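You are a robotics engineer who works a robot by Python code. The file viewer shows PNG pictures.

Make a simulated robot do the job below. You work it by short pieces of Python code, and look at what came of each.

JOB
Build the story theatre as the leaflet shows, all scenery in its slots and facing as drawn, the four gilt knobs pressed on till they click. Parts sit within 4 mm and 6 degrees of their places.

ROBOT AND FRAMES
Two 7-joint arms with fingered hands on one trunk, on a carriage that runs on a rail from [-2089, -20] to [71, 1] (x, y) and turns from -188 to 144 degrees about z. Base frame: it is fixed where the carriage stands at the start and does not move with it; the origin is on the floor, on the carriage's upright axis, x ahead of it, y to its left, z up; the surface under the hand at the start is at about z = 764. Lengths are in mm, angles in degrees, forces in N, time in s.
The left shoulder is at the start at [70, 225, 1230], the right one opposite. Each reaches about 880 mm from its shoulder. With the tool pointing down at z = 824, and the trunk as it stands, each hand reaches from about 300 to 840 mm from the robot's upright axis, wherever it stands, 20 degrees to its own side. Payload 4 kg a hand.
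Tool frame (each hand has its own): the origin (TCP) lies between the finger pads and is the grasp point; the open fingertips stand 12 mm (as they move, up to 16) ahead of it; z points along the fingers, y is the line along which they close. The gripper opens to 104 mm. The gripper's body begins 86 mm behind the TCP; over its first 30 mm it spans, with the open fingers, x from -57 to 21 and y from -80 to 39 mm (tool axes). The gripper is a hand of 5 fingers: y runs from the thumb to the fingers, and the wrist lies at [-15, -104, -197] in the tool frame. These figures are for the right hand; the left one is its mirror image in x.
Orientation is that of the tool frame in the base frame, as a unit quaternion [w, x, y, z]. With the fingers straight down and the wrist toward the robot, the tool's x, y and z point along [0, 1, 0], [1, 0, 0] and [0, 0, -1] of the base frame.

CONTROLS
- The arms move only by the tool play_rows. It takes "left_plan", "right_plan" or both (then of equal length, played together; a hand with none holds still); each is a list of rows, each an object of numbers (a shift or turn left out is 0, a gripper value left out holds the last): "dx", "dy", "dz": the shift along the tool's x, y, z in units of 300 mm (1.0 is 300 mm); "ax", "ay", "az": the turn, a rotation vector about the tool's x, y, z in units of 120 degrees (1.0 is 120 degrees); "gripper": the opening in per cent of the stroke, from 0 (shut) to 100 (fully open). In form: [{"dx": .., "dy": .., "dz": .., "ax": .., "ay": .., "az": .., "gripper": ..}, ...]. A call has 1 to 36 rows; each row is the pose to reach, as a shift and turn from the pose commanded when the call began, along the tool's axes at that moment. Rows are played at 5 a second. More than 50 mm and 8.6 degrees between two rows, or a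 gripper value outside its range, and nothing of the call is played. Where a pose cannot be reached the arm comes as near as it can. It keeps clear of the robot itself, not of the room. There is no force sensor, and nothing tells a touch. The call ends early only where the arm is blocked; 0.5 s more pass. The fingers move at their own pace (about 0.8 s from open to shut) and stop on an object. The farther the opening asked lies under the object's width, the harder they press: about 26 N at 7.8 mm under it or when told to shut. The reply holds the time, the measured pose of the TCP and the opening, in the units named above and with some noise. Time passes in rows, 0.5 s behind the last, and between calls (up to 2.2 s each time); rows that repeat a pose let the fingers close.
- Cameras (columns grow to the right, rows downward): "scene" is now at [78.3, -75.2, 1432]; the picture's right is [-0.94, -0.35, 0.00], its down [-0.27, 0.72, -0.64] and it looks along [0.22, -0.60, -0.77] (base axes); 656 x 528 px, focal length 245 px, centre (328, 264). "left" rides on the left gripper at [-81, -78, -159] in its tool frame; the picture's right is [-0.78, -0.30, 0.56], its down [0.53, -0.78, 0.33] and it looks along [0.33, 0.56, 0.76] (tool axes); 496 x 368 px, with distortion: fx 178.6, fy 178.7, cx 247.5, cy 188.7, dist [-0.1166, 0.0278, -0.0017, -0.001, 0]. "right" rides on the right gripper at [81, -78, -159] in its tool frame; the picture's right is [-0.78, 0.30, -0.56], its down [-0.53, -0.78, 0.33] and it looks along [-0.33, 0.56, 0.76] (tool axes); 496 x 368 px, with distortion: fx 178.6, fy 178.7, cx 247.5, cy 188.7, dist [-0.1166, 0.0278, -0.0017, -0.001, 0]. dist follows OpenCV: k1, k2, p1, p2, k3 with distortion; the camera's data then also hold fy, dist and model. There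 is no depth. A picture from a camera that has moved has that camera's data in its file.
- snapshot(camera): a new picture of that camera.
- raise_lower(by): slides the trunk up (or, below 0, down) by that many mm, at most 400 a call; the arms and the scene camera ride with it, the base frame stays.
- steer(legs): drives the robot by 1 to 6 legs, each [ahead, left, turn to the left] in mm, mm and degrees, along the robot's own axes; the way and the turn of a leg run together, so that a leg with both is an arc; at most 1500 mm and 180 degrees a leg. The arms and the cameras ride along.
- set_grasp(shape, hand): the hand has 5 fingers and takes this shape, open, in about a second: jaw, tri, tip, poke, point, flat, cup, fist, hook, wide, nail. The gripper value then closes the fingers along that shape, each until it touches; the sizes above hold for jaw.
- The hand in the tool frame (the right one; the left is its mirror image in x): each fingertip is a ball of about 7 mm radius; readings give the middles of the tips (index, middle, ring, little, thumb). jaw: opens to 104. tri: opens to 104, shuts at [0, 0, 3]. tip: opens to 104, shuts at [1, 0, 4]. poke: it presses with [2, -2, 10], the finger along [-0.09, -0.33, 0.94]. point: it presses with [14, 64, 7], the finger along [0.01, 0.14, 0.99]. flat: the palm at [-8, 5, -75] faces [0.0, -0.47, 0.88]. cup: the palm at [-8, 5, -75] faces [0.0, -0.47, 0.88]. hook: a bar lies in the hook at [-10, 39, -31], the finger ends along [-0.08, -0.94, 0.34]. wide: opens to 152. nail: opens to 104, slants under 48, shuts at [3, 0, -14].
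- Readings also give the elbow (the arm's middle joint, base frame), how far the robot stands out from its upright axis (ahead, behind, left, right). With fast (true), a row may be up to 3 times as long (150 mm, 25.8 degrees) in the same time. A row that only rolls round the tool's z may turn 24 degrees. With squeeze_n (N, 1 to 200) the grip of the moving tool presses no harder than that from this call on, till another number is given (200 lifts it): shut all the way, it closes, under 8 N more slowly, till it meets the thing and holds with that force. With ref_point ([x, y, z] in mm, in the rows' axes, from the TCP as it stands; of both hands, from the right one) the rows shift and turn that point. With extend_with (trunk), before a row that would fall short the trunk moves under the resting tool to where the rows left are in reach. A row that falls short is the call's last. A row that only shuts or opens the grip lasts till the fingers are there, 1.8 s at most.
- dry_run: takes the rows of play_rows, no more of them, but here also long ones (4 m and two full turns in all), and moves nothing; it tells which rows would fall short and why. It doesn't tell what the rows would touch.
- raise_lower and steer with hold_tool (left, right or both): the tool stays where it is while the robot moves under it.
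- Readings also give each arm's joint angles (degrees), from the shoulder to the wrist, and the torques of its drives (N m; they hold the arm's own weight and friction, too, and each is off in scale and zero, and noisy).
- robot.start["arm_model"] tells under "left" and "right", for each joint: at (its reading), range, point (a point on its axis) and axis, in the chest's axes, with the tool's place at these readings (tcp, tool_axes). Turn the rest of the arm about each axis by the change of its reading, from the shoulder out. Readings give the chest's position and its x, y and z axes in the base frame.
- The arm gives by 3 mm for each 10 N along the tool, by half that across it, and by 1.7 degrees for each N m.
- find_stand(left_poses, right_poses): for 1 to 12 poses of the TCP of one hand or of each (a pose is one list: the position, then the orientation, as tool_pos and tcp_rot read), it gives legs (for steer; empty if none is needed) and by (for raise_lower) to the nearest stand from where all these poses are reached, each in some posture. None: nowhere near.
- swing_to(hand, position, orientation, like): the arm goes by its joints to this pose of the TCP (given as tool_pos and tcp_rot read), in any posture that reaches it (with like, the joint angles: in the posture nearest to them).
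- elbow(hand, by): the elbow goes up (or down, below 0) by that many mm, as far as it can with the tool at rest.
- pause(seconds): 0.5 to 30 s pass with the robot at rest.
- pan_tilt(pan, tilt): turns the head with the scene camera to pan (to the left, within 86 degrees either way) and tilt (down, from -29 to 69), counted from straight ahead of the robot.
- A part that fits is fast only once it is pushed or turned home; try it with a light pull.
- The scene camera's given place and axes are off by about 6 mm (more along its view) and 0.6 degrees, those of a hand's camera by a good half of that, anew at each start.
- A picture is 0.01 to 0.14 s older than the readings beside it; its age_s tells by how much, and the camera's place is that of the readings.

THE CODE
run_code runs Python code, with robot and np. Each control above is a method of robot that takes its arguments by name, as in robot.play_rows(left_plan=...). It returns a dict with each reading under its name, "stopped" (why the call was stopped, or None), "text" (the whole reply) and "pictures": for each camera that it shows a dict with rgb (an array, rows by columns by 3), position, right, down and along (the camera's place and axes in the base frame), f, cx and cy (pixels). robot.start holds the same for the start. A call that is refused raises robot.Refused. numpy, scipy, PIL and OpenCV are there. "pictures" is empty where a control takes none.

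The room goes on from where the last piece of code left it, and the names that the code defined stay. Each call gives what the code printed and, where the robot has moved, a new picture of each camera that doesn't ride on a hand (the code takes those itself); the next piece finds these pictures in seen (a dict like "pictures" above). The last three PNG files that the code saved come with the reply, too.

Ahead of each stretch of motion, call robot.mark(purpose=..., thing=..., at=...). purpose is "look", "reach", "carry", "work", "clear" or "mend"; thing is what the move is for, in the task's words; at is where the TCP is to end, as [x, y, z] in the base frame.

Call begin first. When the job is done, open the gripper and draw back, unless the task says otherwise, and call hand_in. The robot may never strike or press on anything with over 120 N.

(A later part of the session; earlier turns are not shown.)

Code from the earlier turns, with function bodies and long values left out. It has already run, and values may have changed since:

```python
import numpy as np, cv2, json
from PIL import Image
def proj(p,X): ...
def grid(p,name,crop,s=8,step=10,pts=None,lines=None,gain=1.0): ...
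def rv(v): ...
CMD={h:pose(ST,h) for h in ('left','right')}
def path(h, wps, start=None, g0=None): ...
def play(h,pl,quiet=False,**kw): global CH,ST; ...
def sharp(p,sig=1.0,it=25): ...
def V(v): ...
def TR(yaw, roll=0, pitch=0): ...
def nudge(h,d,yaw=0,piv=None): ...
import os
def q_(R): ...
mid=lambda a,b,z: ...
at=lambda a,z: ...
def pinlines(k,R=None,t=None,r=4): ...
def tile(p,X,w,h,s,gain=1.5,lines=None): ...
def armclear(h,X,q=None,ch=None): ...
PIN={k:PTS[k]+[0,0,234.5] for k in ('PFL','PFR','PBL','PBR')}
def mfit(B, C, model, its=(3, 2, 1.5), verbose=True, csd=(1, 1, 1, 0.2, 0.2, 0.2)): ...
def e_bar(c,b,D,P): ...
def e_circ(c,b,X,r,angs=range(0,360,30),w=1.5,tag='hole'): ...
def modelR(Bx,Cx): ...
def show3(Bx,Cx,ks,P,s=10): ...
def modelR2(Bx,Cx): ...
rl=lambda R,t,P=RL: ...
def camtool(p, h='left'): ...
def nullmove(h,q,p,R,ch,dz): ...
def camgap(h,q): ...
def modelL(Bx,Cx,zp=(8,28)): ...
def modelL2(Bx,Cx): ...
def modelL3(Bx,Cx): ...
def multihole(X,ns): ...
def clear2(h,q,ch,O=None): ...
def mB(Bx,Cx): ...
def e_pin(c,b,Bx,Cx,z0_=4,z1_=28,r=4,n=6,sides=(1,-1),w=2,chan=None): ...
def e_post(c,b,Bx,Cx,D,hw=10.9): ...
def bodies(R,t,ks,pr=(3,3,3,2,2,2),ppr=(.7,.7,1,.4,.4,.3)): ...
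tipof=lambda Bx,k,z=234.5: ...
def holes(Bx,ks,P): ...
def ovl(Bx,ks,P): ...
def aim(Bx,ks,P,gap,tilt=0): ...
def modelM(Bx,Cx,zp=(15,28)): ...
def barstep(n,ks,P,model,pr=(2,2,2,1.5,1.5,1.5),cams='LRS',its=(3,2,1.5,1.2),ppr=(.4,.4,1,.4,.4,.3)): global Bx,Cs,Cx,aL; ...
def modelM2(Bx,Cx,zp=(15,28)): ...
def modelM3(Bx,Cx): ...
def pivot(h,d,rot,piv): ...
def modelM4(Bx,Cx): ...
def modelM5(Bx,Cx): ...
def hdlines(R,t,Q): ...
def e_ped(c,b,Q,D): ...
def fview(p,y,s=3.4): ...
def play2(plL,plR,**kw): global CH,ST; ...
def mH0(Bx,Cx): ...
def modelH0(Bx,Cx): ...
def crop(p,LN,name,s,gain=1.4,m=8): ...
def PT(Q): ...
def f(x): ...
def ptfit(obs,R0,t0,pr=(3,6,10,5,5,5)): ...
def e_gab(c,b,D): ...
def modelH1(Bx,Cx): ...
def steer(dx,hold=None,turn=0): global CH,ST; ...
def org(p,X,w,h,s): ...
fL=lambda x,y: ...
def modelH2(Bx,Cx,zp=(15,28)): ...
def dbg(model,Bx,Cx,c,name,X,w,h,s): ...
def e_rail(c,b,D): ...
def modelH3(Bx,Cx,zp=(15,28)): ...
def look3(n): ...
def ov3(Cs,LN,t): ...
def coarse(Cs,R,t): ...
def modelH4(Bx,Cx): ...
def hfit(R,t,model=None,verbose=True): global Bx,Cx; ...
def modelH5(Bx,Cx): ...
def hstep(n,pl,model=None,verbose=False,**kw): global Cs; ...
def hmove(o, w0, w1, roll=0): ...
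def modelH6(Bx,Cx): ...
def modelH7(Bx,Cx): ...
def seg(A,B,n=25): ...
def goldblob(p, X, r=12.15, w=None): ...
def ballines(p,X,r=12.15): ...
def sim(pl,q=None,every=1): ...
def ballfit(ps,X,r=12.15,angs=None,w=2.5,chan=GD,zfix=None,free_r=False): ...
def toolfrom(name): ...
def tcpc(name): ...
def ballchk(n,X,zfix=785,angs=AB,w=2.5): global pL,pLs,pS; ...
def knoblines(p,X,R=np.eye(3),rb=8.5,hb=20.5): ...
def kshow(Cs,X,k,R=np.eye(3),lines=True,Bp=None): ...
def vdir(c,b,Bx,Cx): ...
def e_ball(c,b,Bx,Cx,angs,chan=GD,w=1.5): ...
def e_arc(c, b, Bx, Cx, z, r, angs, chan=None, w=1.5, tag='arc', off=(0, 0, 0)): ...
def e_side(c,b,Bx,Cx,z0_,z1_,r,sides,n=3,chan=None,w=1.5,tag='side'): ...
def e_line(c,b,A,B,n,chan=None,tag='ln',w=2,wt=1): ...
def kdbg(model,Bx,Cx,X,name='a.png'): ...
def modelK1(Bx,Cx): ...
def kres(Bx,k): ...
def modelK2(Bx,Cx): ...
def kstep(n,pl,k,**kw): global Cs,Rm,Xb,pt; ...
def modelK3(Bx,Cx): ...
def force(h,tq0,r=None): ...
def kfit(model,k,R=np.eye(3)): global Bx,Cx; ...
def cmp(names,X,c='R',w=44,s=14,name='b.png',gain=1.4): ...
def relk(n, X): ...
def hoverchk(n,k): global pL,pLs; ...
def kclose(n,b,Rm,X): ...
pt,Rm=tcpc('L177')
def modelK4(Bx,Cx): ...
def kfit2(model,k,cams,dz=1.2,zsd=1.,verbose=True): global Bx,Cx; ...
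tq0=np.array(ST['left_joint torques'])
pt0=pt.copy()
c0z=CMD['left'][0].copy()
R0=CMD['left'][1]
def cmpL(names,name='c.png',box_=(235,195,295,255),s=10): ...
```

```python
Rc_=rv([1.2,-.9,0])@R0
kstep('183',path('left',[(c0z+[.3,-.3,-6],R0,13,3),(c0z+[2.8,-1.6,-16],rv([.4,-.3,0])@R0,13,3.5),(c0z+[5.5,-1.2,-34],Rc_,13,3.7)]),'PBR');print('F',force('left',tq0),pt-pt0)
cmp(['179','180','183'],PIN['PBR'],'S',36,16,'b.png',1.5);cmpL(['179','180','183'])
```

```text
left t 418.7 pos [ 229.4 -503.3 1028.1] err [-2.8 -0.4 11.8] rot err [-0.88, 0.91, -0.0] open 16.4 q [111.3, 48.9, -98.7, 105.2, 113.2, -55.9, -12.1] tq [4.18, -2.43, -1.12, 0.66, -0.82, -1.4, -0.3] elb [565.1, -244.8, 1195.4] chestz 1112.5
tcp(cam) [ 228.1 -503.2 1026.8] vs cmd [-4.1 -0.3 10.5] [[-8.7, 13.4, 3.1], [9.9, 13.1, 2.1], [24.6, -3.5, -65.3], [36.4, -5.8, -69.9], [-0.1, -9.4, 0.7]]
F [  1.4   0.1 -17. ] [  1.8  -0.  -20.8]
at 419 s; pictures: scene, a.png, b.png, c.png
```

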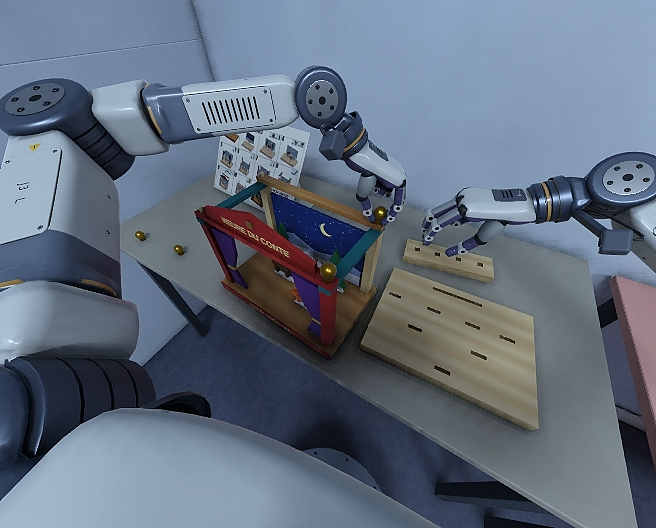

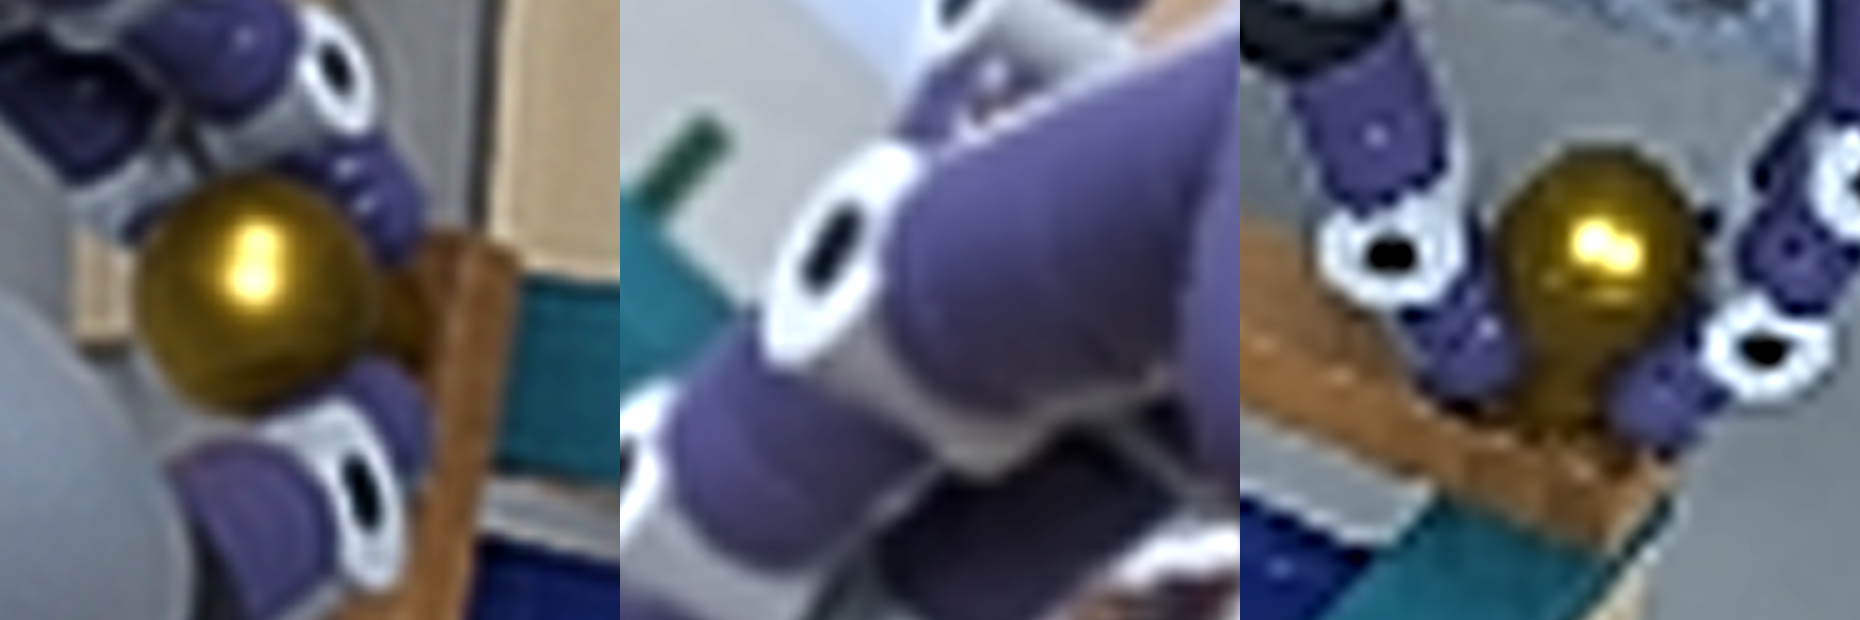

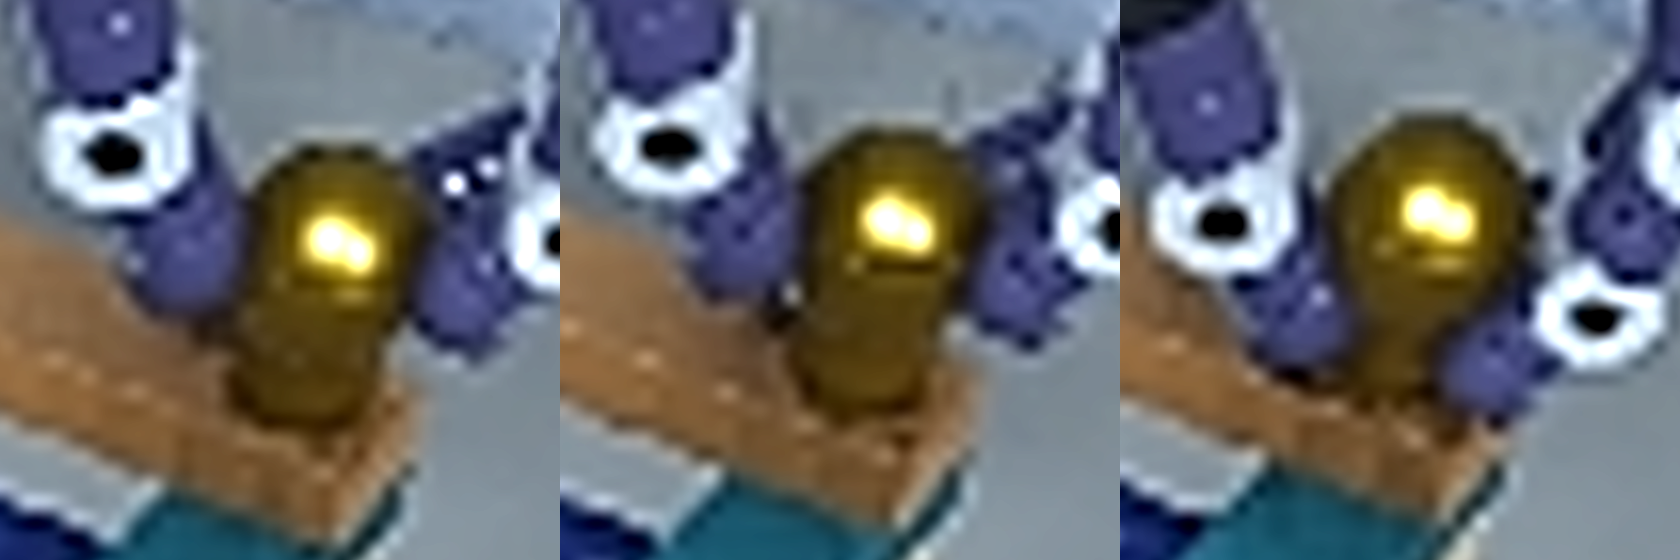

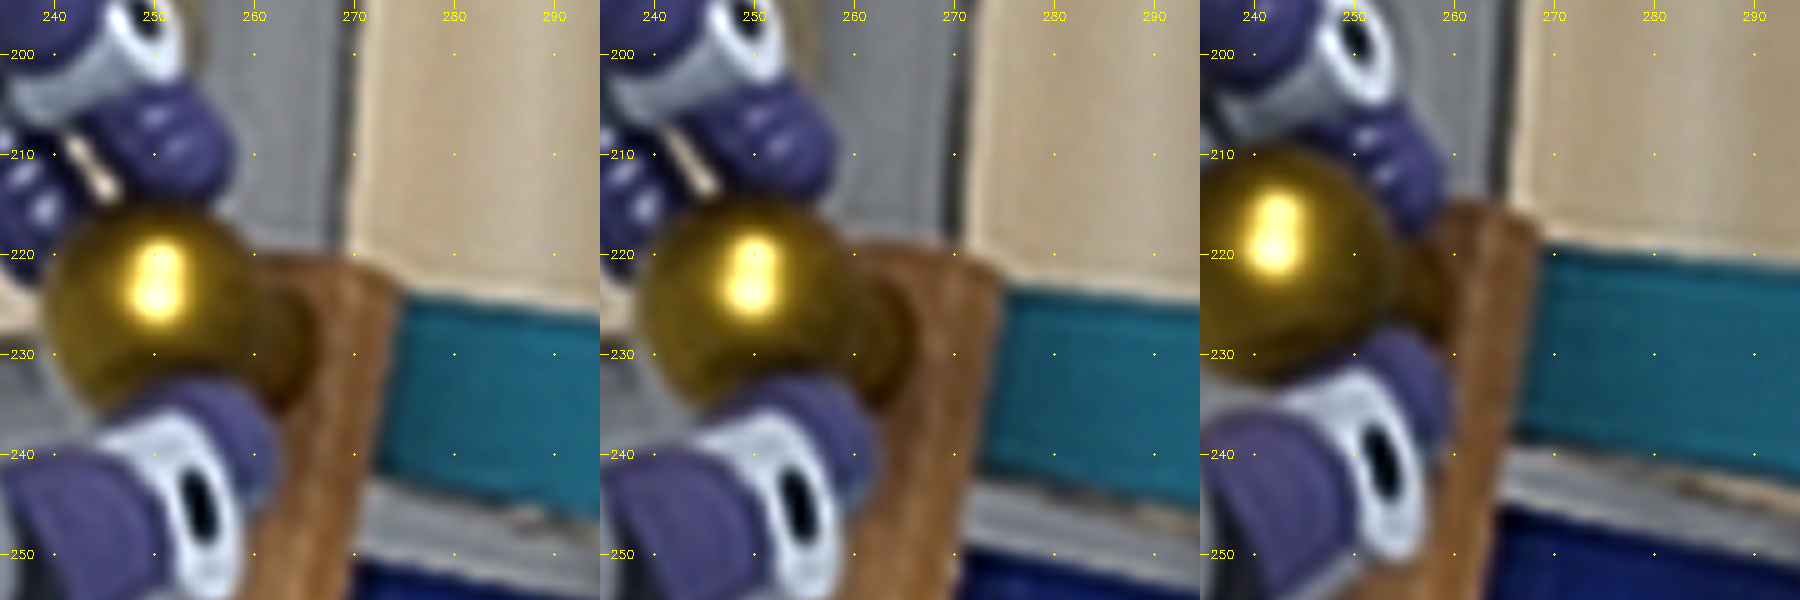

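```python
kstep('184',path('left',[(np.r_[c0z[:2]+[.5,0],1029],R0,13,4),(np.r_[c0z[:2]+[.5,0],1033.3],R0,13,2.2)]),'PBR');print('F',force('left',tq0),pt-pt0)
cmp(['180','183','184'],PIN['PBR'],'S',36,16,'b.png',1.5);cmpL(['181','183','184'],box_=(225,195,285,255))
```

```text
left t 420.5 pos [ 226.6 -502.4 1032.9] err [-0.6 -0.7 -0.4] rot err [0.3, -0.24, 0.15] open 17.6 q [111.8, 48.7, -98.2, 105.7, 112.9, -56.4, -10.9] tq [12.93, -2.16, 6.44, -2.18, 0.14, 0.84, 0.06] elb [566.8, -246.1, 1198.3] chestz 1114.0
tcp(cam) [ 226.4 -502.9 1031.1] vs cmd [-0.8 -1.2 -2.2] [[-8.8, 14.1, 2.4], [9.6, 12.8, 1.9], [25.1, -5.3, -65.7], [36.4, -5.8, -69.9], [-0.8, -11.2, 0.7]]
F [-0.1 -0.1  1.9] [  0.1   0.2 -16.5]
at 420 s; pictures: scene, a.png, b.png, c.png
```

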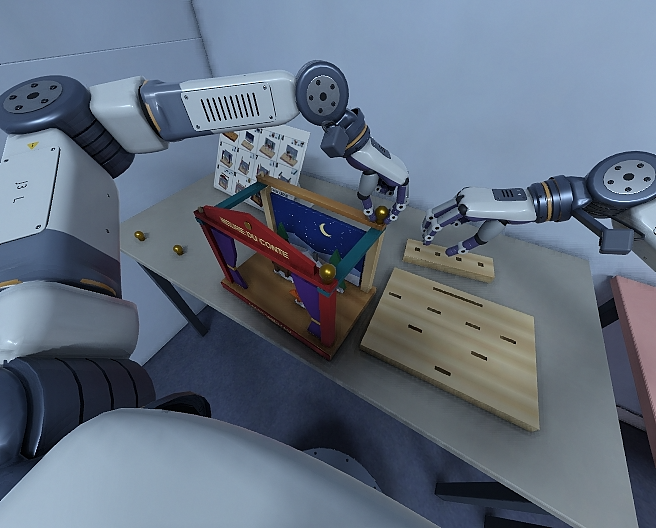

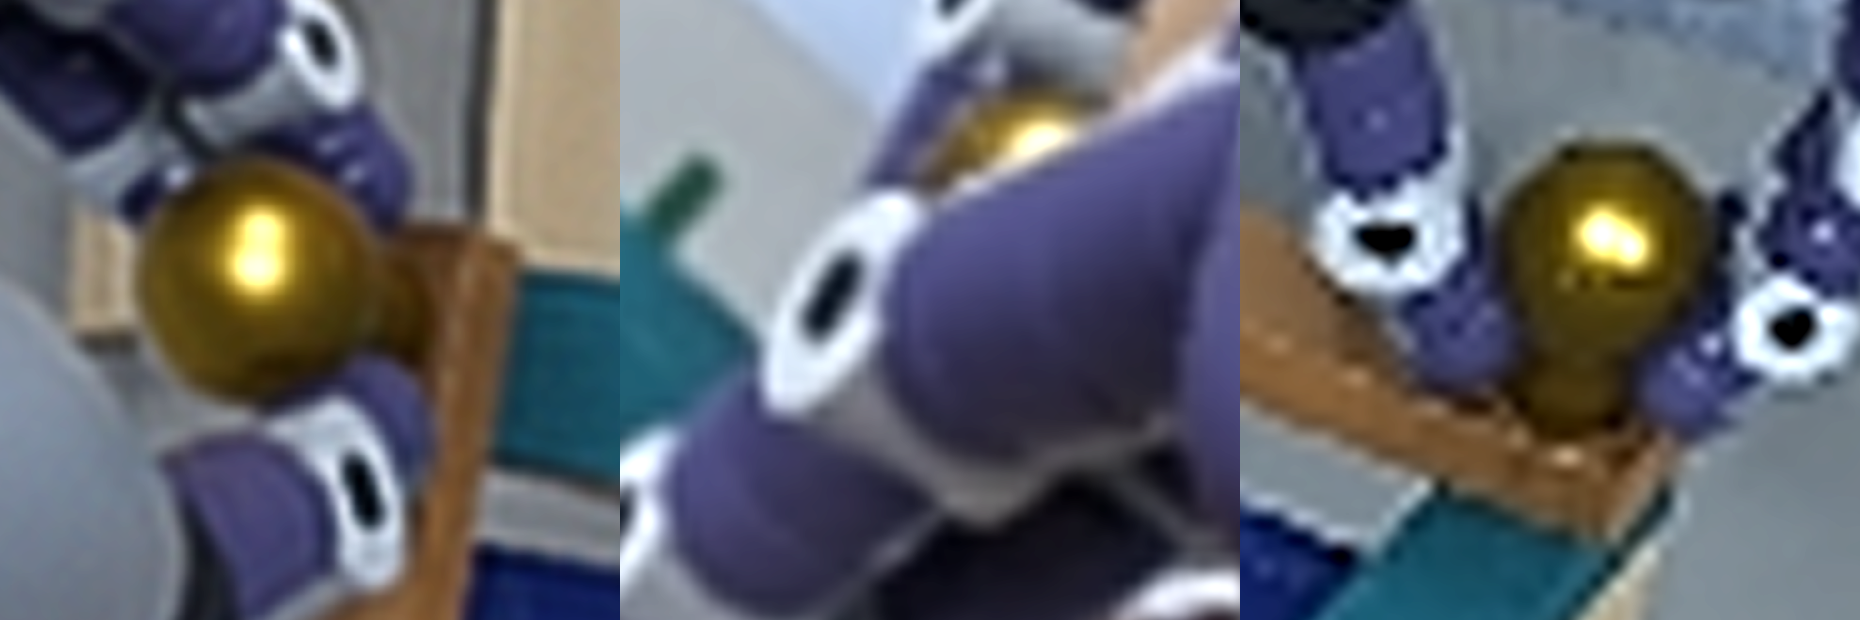

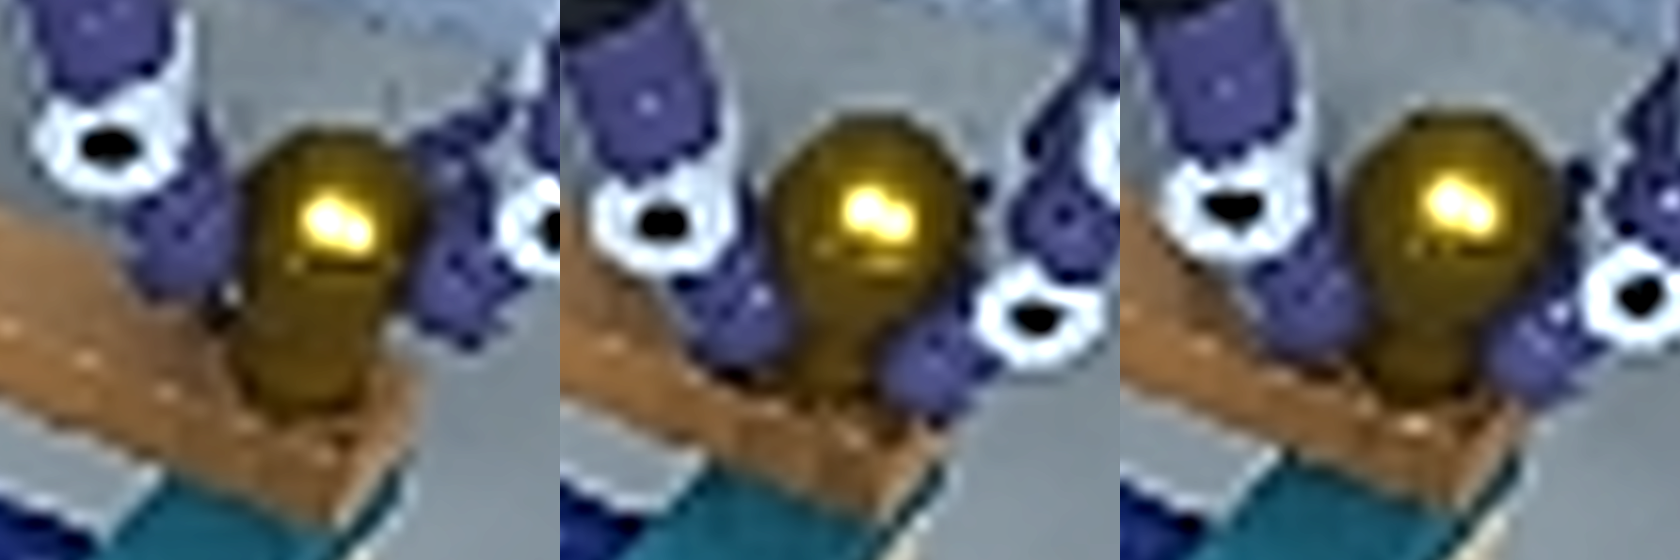

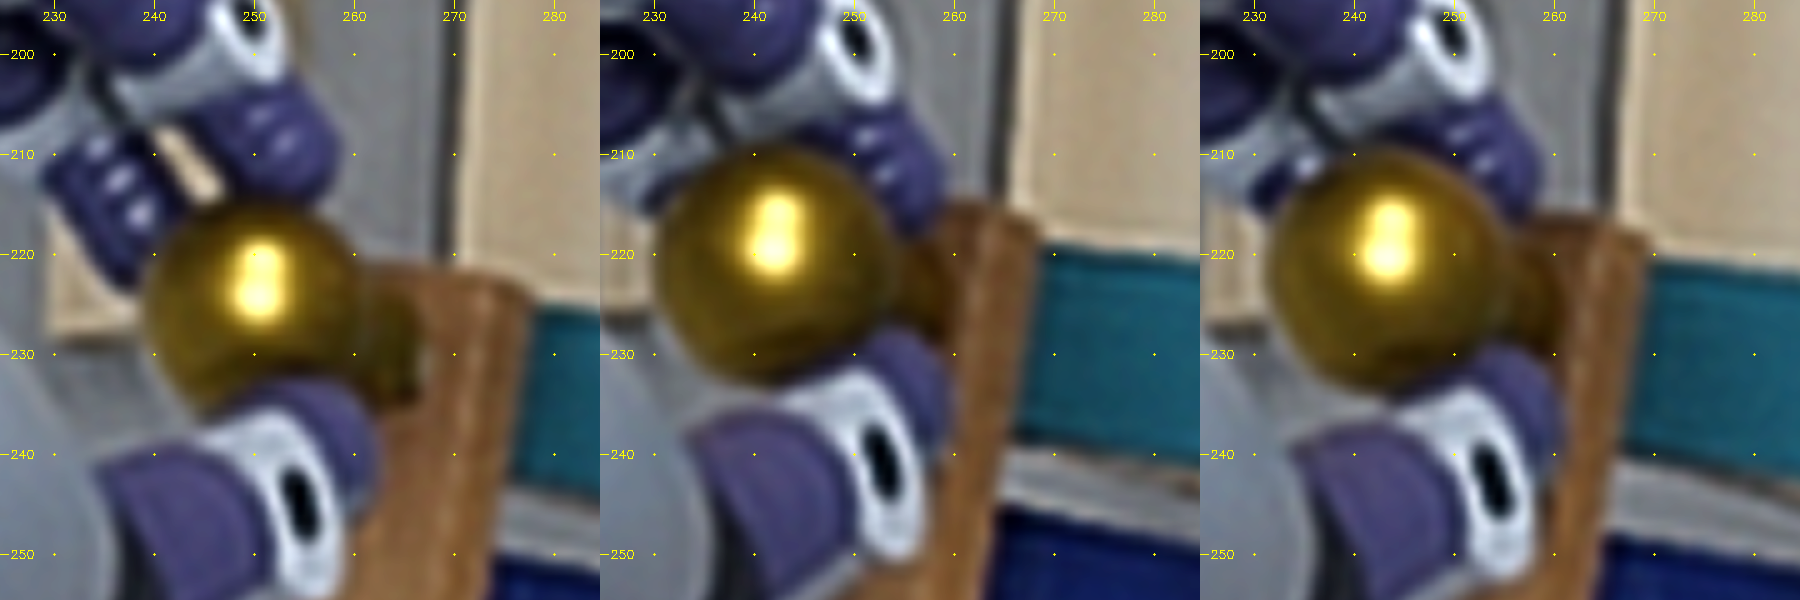

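```python
kstep('185',path('left',[(np.r_[c0z[:2]+[.5,0],1037],R0,13,2)]),'PBR');print('F',force('left',tq0),pt-pt0)
def cmpS(names,box_,name='b.png',s=14,c='S'):
    ims=[]
    for n in names: grid(V(c+n),'t.png',box_,s,gain=1.5,step=10);ims.append(np.array(Image.open('t.png')))
    Image.fromarray(np.hstack(ims)).save(name);os.remove('t.png')
for n in('182','183','184','185'): print(n,proj(V('S'+n),PIN['PBR'])[0])
cmpS(['182','184','185'],(362,195,402,245));cmpL(['183','184','185'],box_=(225,195,285,255))
```

```text
left t 421.4 pos [ 227.9 -502.8 1034. ] err [ 0.7 -1.1 -3. ] rot err [0.26, -0.09, 0.1] open 14.6 q [111.9, 48.7, -98.0, 105.5, 113.1, -56.6, -11.0] tq [13.65, -2.26, 6.05, -2.08, 0.17, 0.84, 0.01] elb [566.8, -246.1, 1198.3] chestz 1114.0
tcp(cam) [ 225.  -502.4 1034.4] vs cmd [-2.2 -0.6 -2.6] [[-9.3, 13.4, 3.9], [9.0, 12.8, 4.0], [24.9, -4.6, -65.0], [35.5, -6.3, -70.2], [0.5, -11.1, 2.3]]
F [-0.  -0.1  1.9] [ -1.3   0.8 -13.1]
182 [379.2 216.9]
183 [379.1 217.1]
184 [379.2 217.2]
185 [379.3 217.2]
at 421 s; pictures: scene, a.png, b.png, c.png
```

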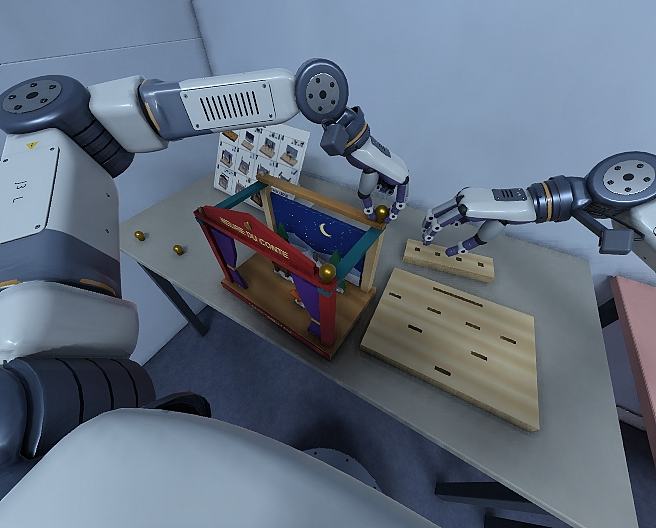

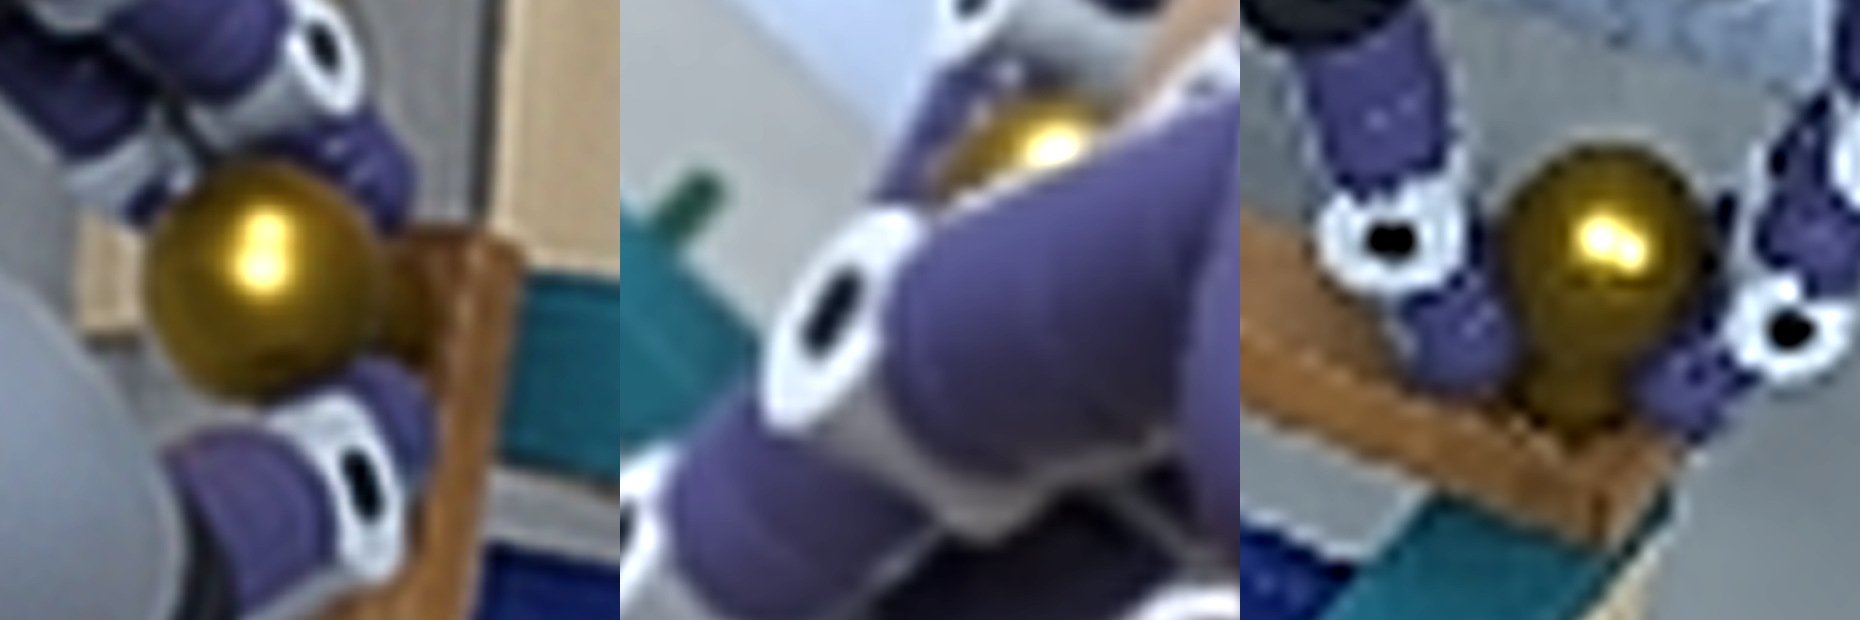

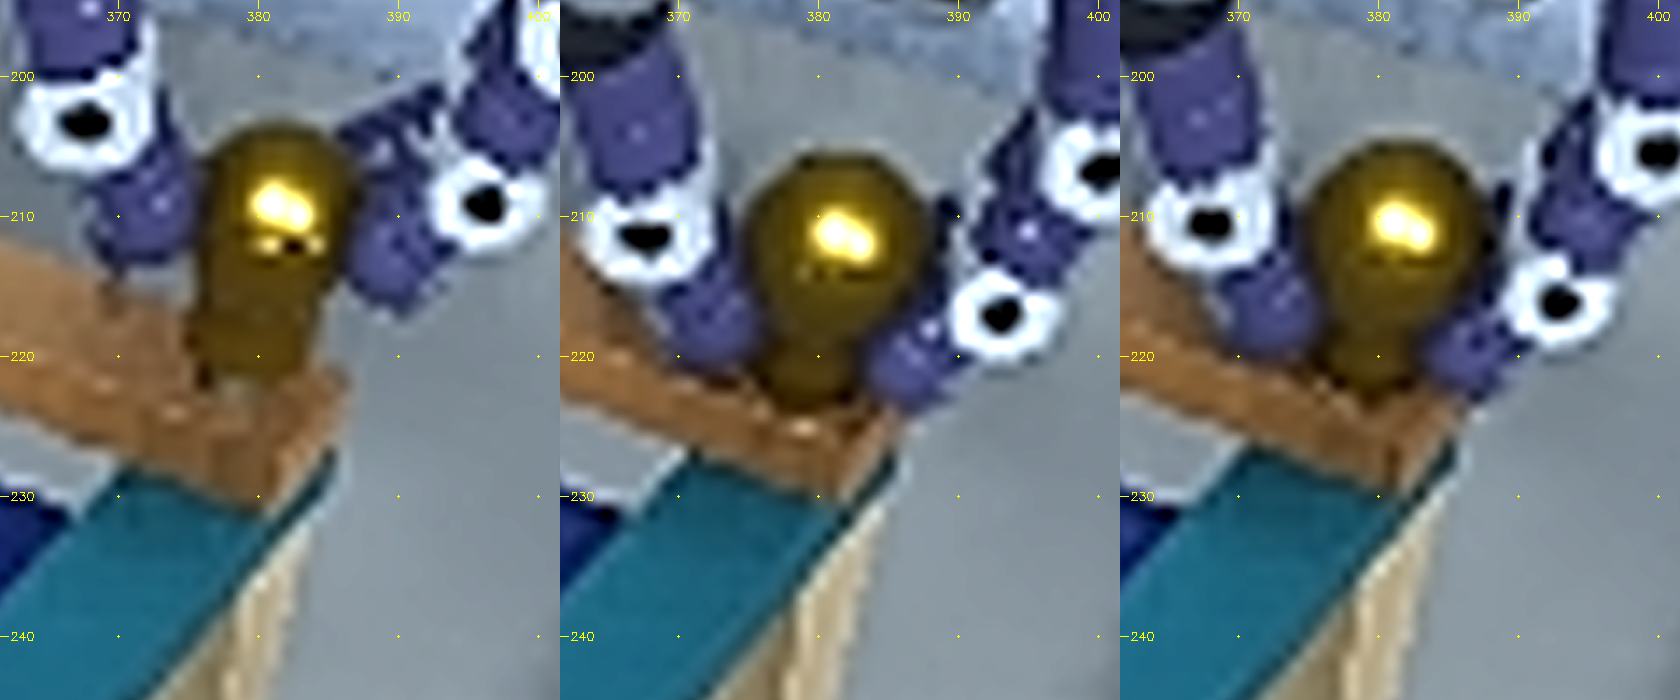

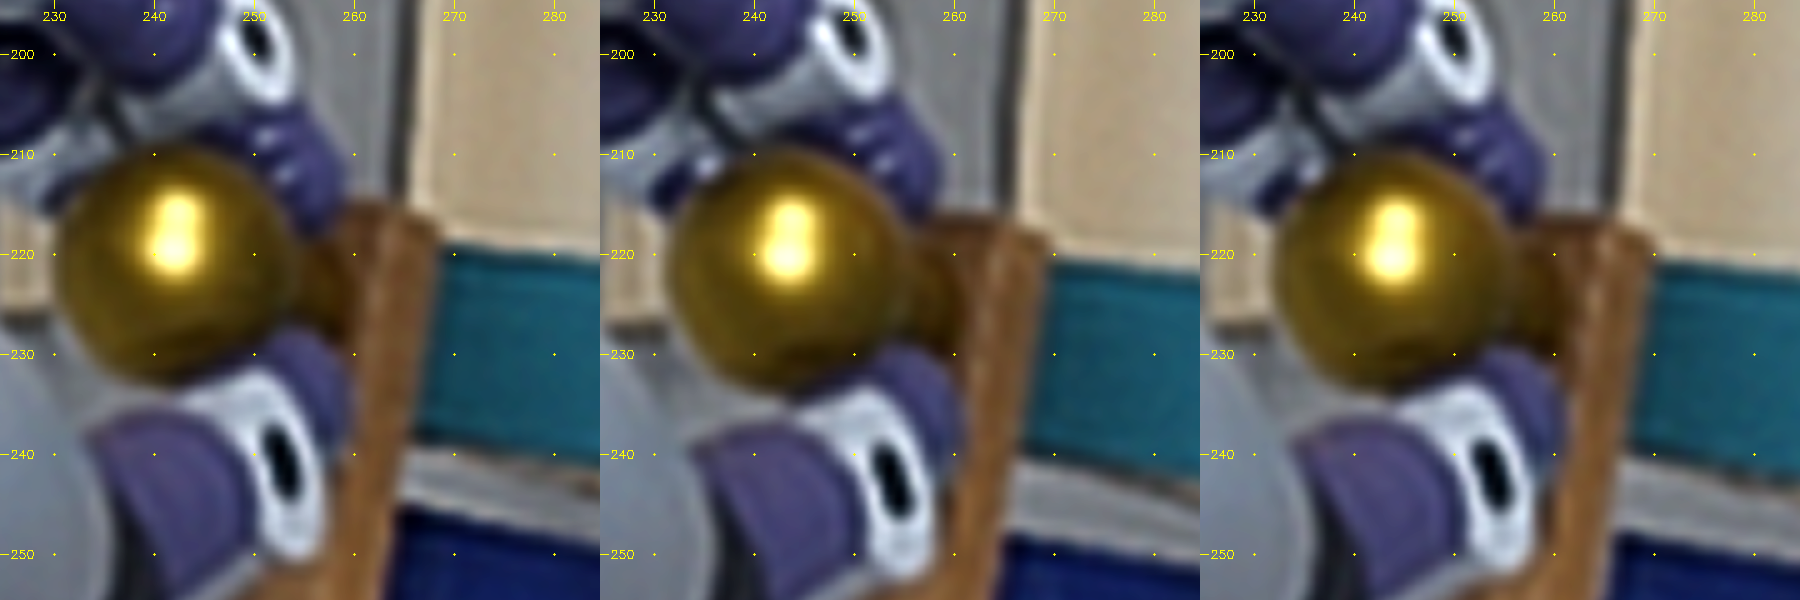

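```python
robot.mark(purpose='work',thing='gilt knob',at=[226.,-503.,1027.])
pb=np.r_[c0z[:2]+[.8,0],1026]
play('left',path('left',[(pb,R0,13,3)]),quiet=True);print('F',force('left',tq0))
robot.mark(purpose='clear',thing='gilt knob',at=[228.,-502.,1070.])
play('left',path('left',[(pb+[0,0,2],R0,35),(pb+[0,0,2],R0,35),(pb+[0,0,14],R0,35,12),(pb+[0,2,46],R0,35,32)]))
Cs=look3('186');cmpS(['182','185','186'],(362,195,402,245));print(proj(Cs['S'],PIN['PBR'])[0])
RK=TR(-10,0,1.5);RP=TR(-10,0,1.5)
plA=path('left',[((300,-475,1082),TR(-50,0,1.5),40,40),((610,-440,1082),TR(-22,0,1.5),40,46),((730,-385,1010),TR(-14,0,1.5),40,46),(at('K2',890),RK,40,46),(at('K2',830),RK,40,30)])
q1=sim(plA,every=3)
pl2=path('left',[(at('K2',789),RK),(at('K2',830),RK),((720,-355,1000),RK),((610,-352,1068),RP),(at('PFL',1066),RP),(at('PFL',1036),RP)],start=plA[-1][:2])
q2=sim(pl2,q1,every=2)
```

```text
F [-0.2  0.4 -5.2]
left t 424.0 pos [ 227.8 -500.  1074.2] err [ 0.3 -0.3  2.2] rot err [0.22, 0.07, -0.0] open 36.8 q [115.3, 47.9, -96.0, 103.3, 116.5, -60.8, -11.0] tq [11.96, -2.48, 5.45, -2.15, 0.06, 0.64, 0.0] elb [563.4, -242.9, 1213.5] chestz 1113.0
[379.2 217.2]
[ 264. -487. 1077.] [117.  54. -97. 107. 115. -62.  -8.] e 0.0 m 37 cam 107 clr 188
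[ 389. -465. 1082.] [121.  70. -98. 108. 112. -69.  -9.] e 0.0 m 36 cam 106 clr 201
[ 521. -450. 1082.] [123.  81. -99.  99. 110. -76. -16.] e 0.0 m 39 cam 104 clr 213
[ 640. -426. 1064.] [123.  88. -99.  88. 106. -79. -24.] e 0.0 m 36 cam 100 clr 240
[ 730. -385. 1010.] [ 121.   95. -102.   79.  106.  -77.  -35.] e 0.0 m 38 cam 94 clr 269
[ 778. -363.  920.] [ 116.   97. -111.   73.  112.  -65.  -46.] e 0.0 m 36 cam 94 clr 278
[ 794. -355.  830.] [ 111.   95. -125.   67.  127.  -52.  -59.] e 0.1 m 22 cam 98 clr 271
[ 794. -355.  789.] [ 108.   92. -133.   64.  139.  -45.  -67.] e 0.2 m 14 cam 100 clr 266
[ 779. -355.  864.] [ 115.   99. -119.   73.  117.  -57.  -50.] e 0.1 m 28 cam 98 clr 266
[ 750. -355.  932.] [ 117.  102. -108.   82.  106.  -66.  -38.] e 0.0 m 39 cam 98 clr 263
[ 720. -355. 1000.] [120. 101. -99.  88. 102. -76. -29.] e 0.0 m 39 cam 98 clr 267
[ 665. -354. 1034.] [121. 102. -95.  99. 100. -80. -18.] e 0.0 m 35 cam 103 clr 253
[ 610. -352. 1068.] [123. 100. -91. 107.  99. -84.  -7.] e 0.0 m 31 cam 106 clr 254
[ 553. -351. 1066.] [123. 100. -90. 117.  98. -83.   3.] e 0.0 m 27 cam 107 clr 239
[ 553. -351. 1036.] [121. 103. -93. 119.  96. -79.   2.] e 0.0 m 25 cam 107 clr 213
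at 424 s; pictures: scene, b.png
```

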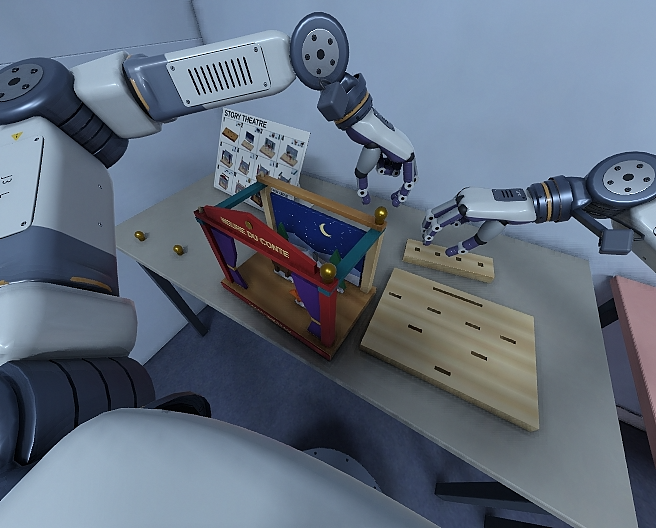

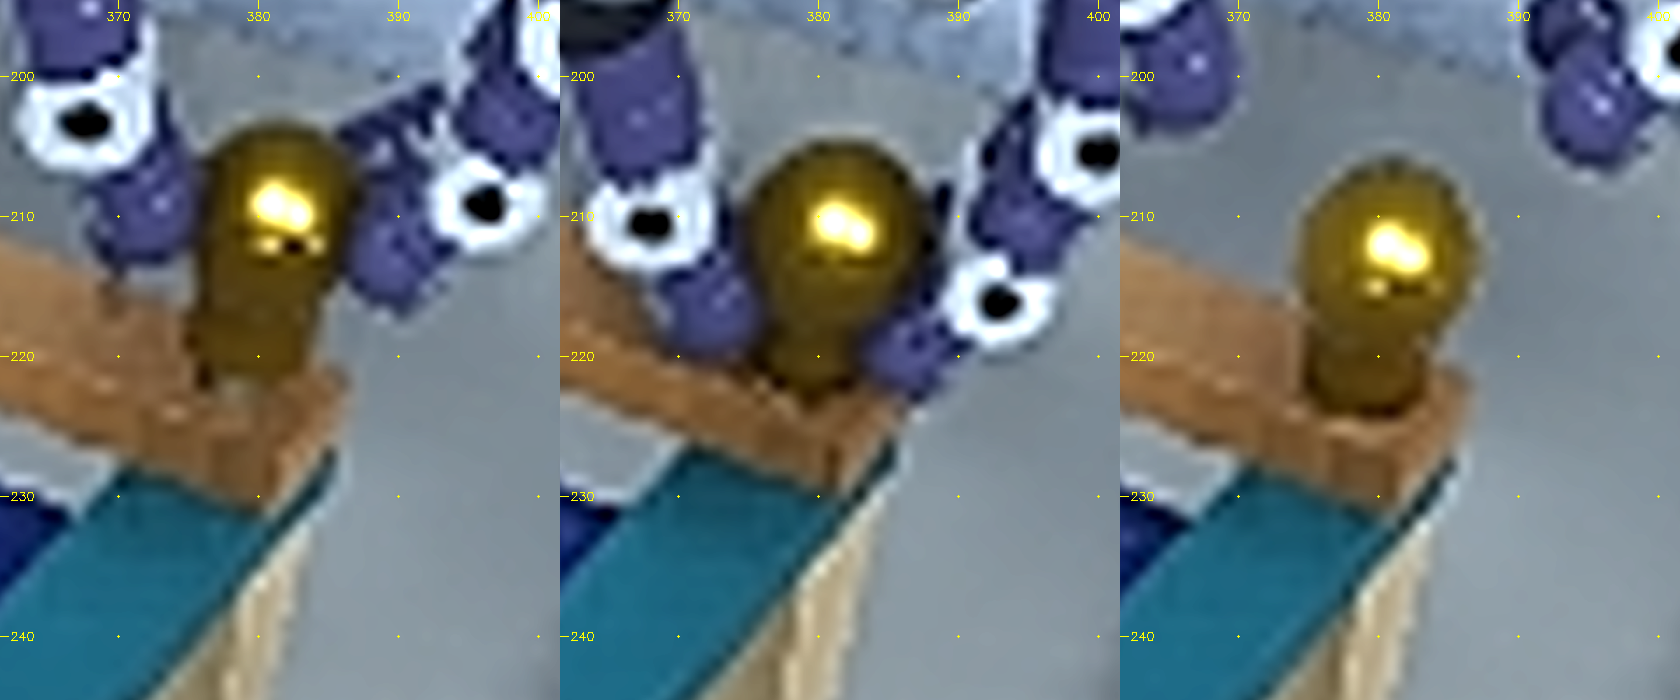

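```python
robot.mark(purpose='reach',thing='gilt knob',at=[795.,-355.,789.])
RK=TR(-2,0,1.5)
plA=path('left',[((300,-475,1082),TR(-50,0,1.5),40,40),((610,-440,1082),TR(-20,0,1.5),40,46),((730,-385,1010),TR(-10,0,1.5),40,46),(at('K2',890),RK,40,46),(at('K2',830),RK,40,30)])
play('left',plA)
BOFF=np.array([1.3,2.0,4.6])
X,d=hoverchk('187','K2')
```

```text
left t 428.4 pos [ 793.6 -357.4  828.7] err [-0.7 -2.2 -1.3] rot err [0.35, -0.03, 0.05] open 41.5 q [105.7, 97.5, -118.4, 72.6, 118.8, -46.8, -45.6] tq [4.53, -4.01, 5.7, 0.24, 0.33, 0.46, 0.05] elb [635.5, 10.6, 1094.1] chestz 1110.3
[ 795.6 -355.9  785. ] 11.641978548980003 19 0.124017148251329 tcp [ 791.2 -356.9  827.9] move [  3.2   3.1 -38.3]
at 428 s; pictures: scene, a.png
```

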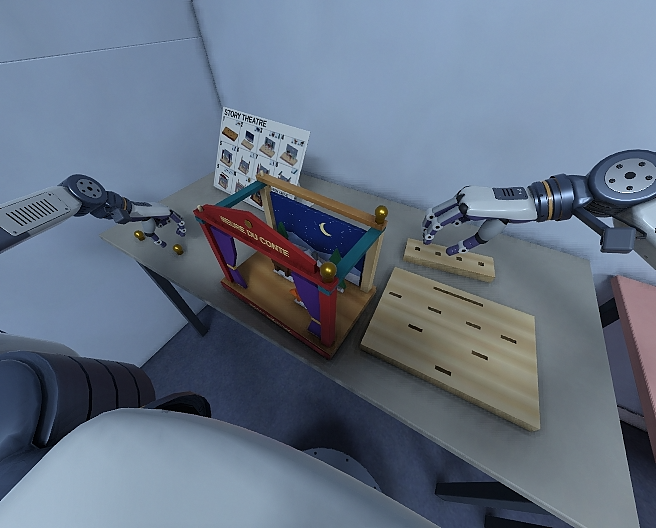

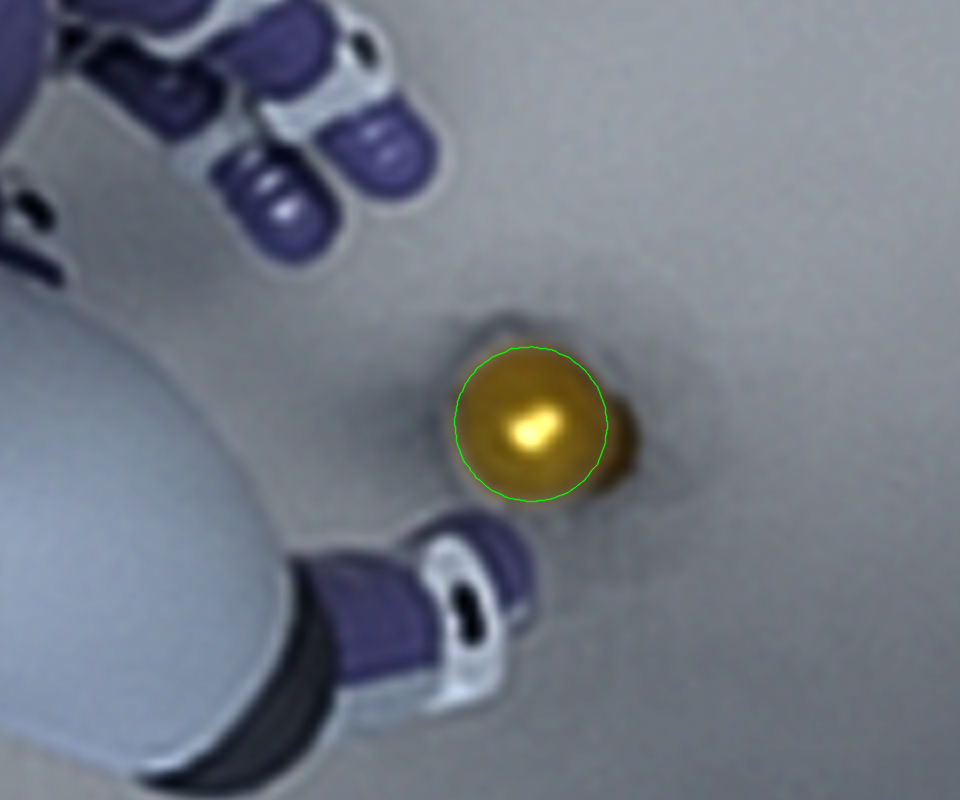

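```python
BOFF=np.array([1.3,2.0,5.2]);p0=CMD['left'][0]
play('left',path('left',[(p0+[d[0]*.65,d[1]*.9,-16],RK,37,20),(p0+[d[0]*.65,d[1]*.9,d[2]+.6],RK,31,12)]))
X2,b,Rm=ballchk('188',X)
```

```text
left t 429.5 pos [ 796.4 -351.8  791.1] err [ 0.1  0.5 -1.2] rot err [0.24, -0.03, 0.05] open 32.3 q [103.5, 95.4, -124.8, 69.7, 128.5, -41.0, -53.3] tq [4.48, -3.85, 4.94, -0.73, 0.47, 0.3, -0.02] elb [636.8, -1.5, 1094.6] chestz 1110.3
[ 795.1 -355.5  785. ] 11.76 18 0.16 in tool [1.3 2.6 5.3] tcp [ 793.9 -352.7  790.2] [[-9.5, 23.8, 3.9], [9.1, 23.4, 2.5], [25.6, -7.4, -54.8], [35.6, -7.6, -63.0], [-0.4, -23.3, 3.5]]
at 430 s; pictures: scene, a.png
```

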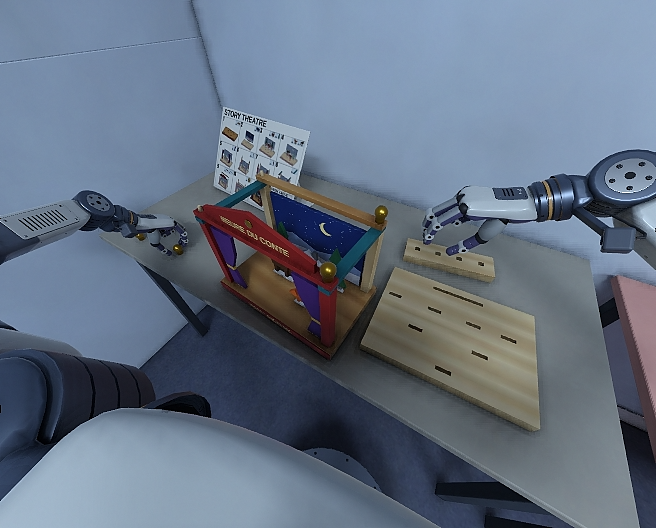

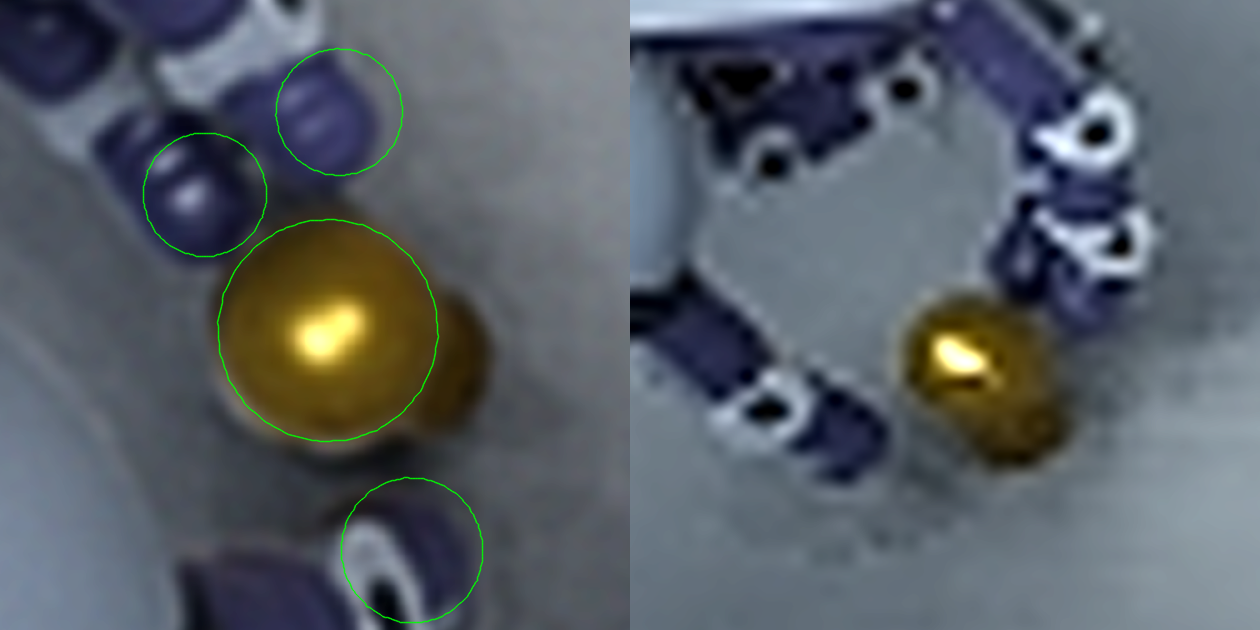

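```python
X2,b,Rm=kclose('189',np.r_[BOFF[:2],b[2]],Rm,X2)
```

```text
left t 431.5 pos [ 796.4 -351.8  791.3] err [ 0.1  0.5 -1. ] rot err [0.24, -0.03, 0.05] open 20.2 q [103.5, 95.4, -124.7, 69.7, 128.4, -41.0, -53.3] tq [4.58, -3.85, 4.86, -0.62, 0.49, 0.38, -0.01] elb [636.9, 3.6, 1097.8] chestz 1110.3
[ 795.4 -355.5  785. ] 11.8 10 0.1 in tool [1.5 2.6 5.5] tcp [ 794.  -352.7  790.4] [[-9.2, 17.8, 3.9], [9.1, 17.2, 3.0], [25.0, -6.0, -63.2], [36.0, -6.9, -68.7], [-0.9, -13.1, 1.8]]
at 431 s; pictures: scene, a.png
```

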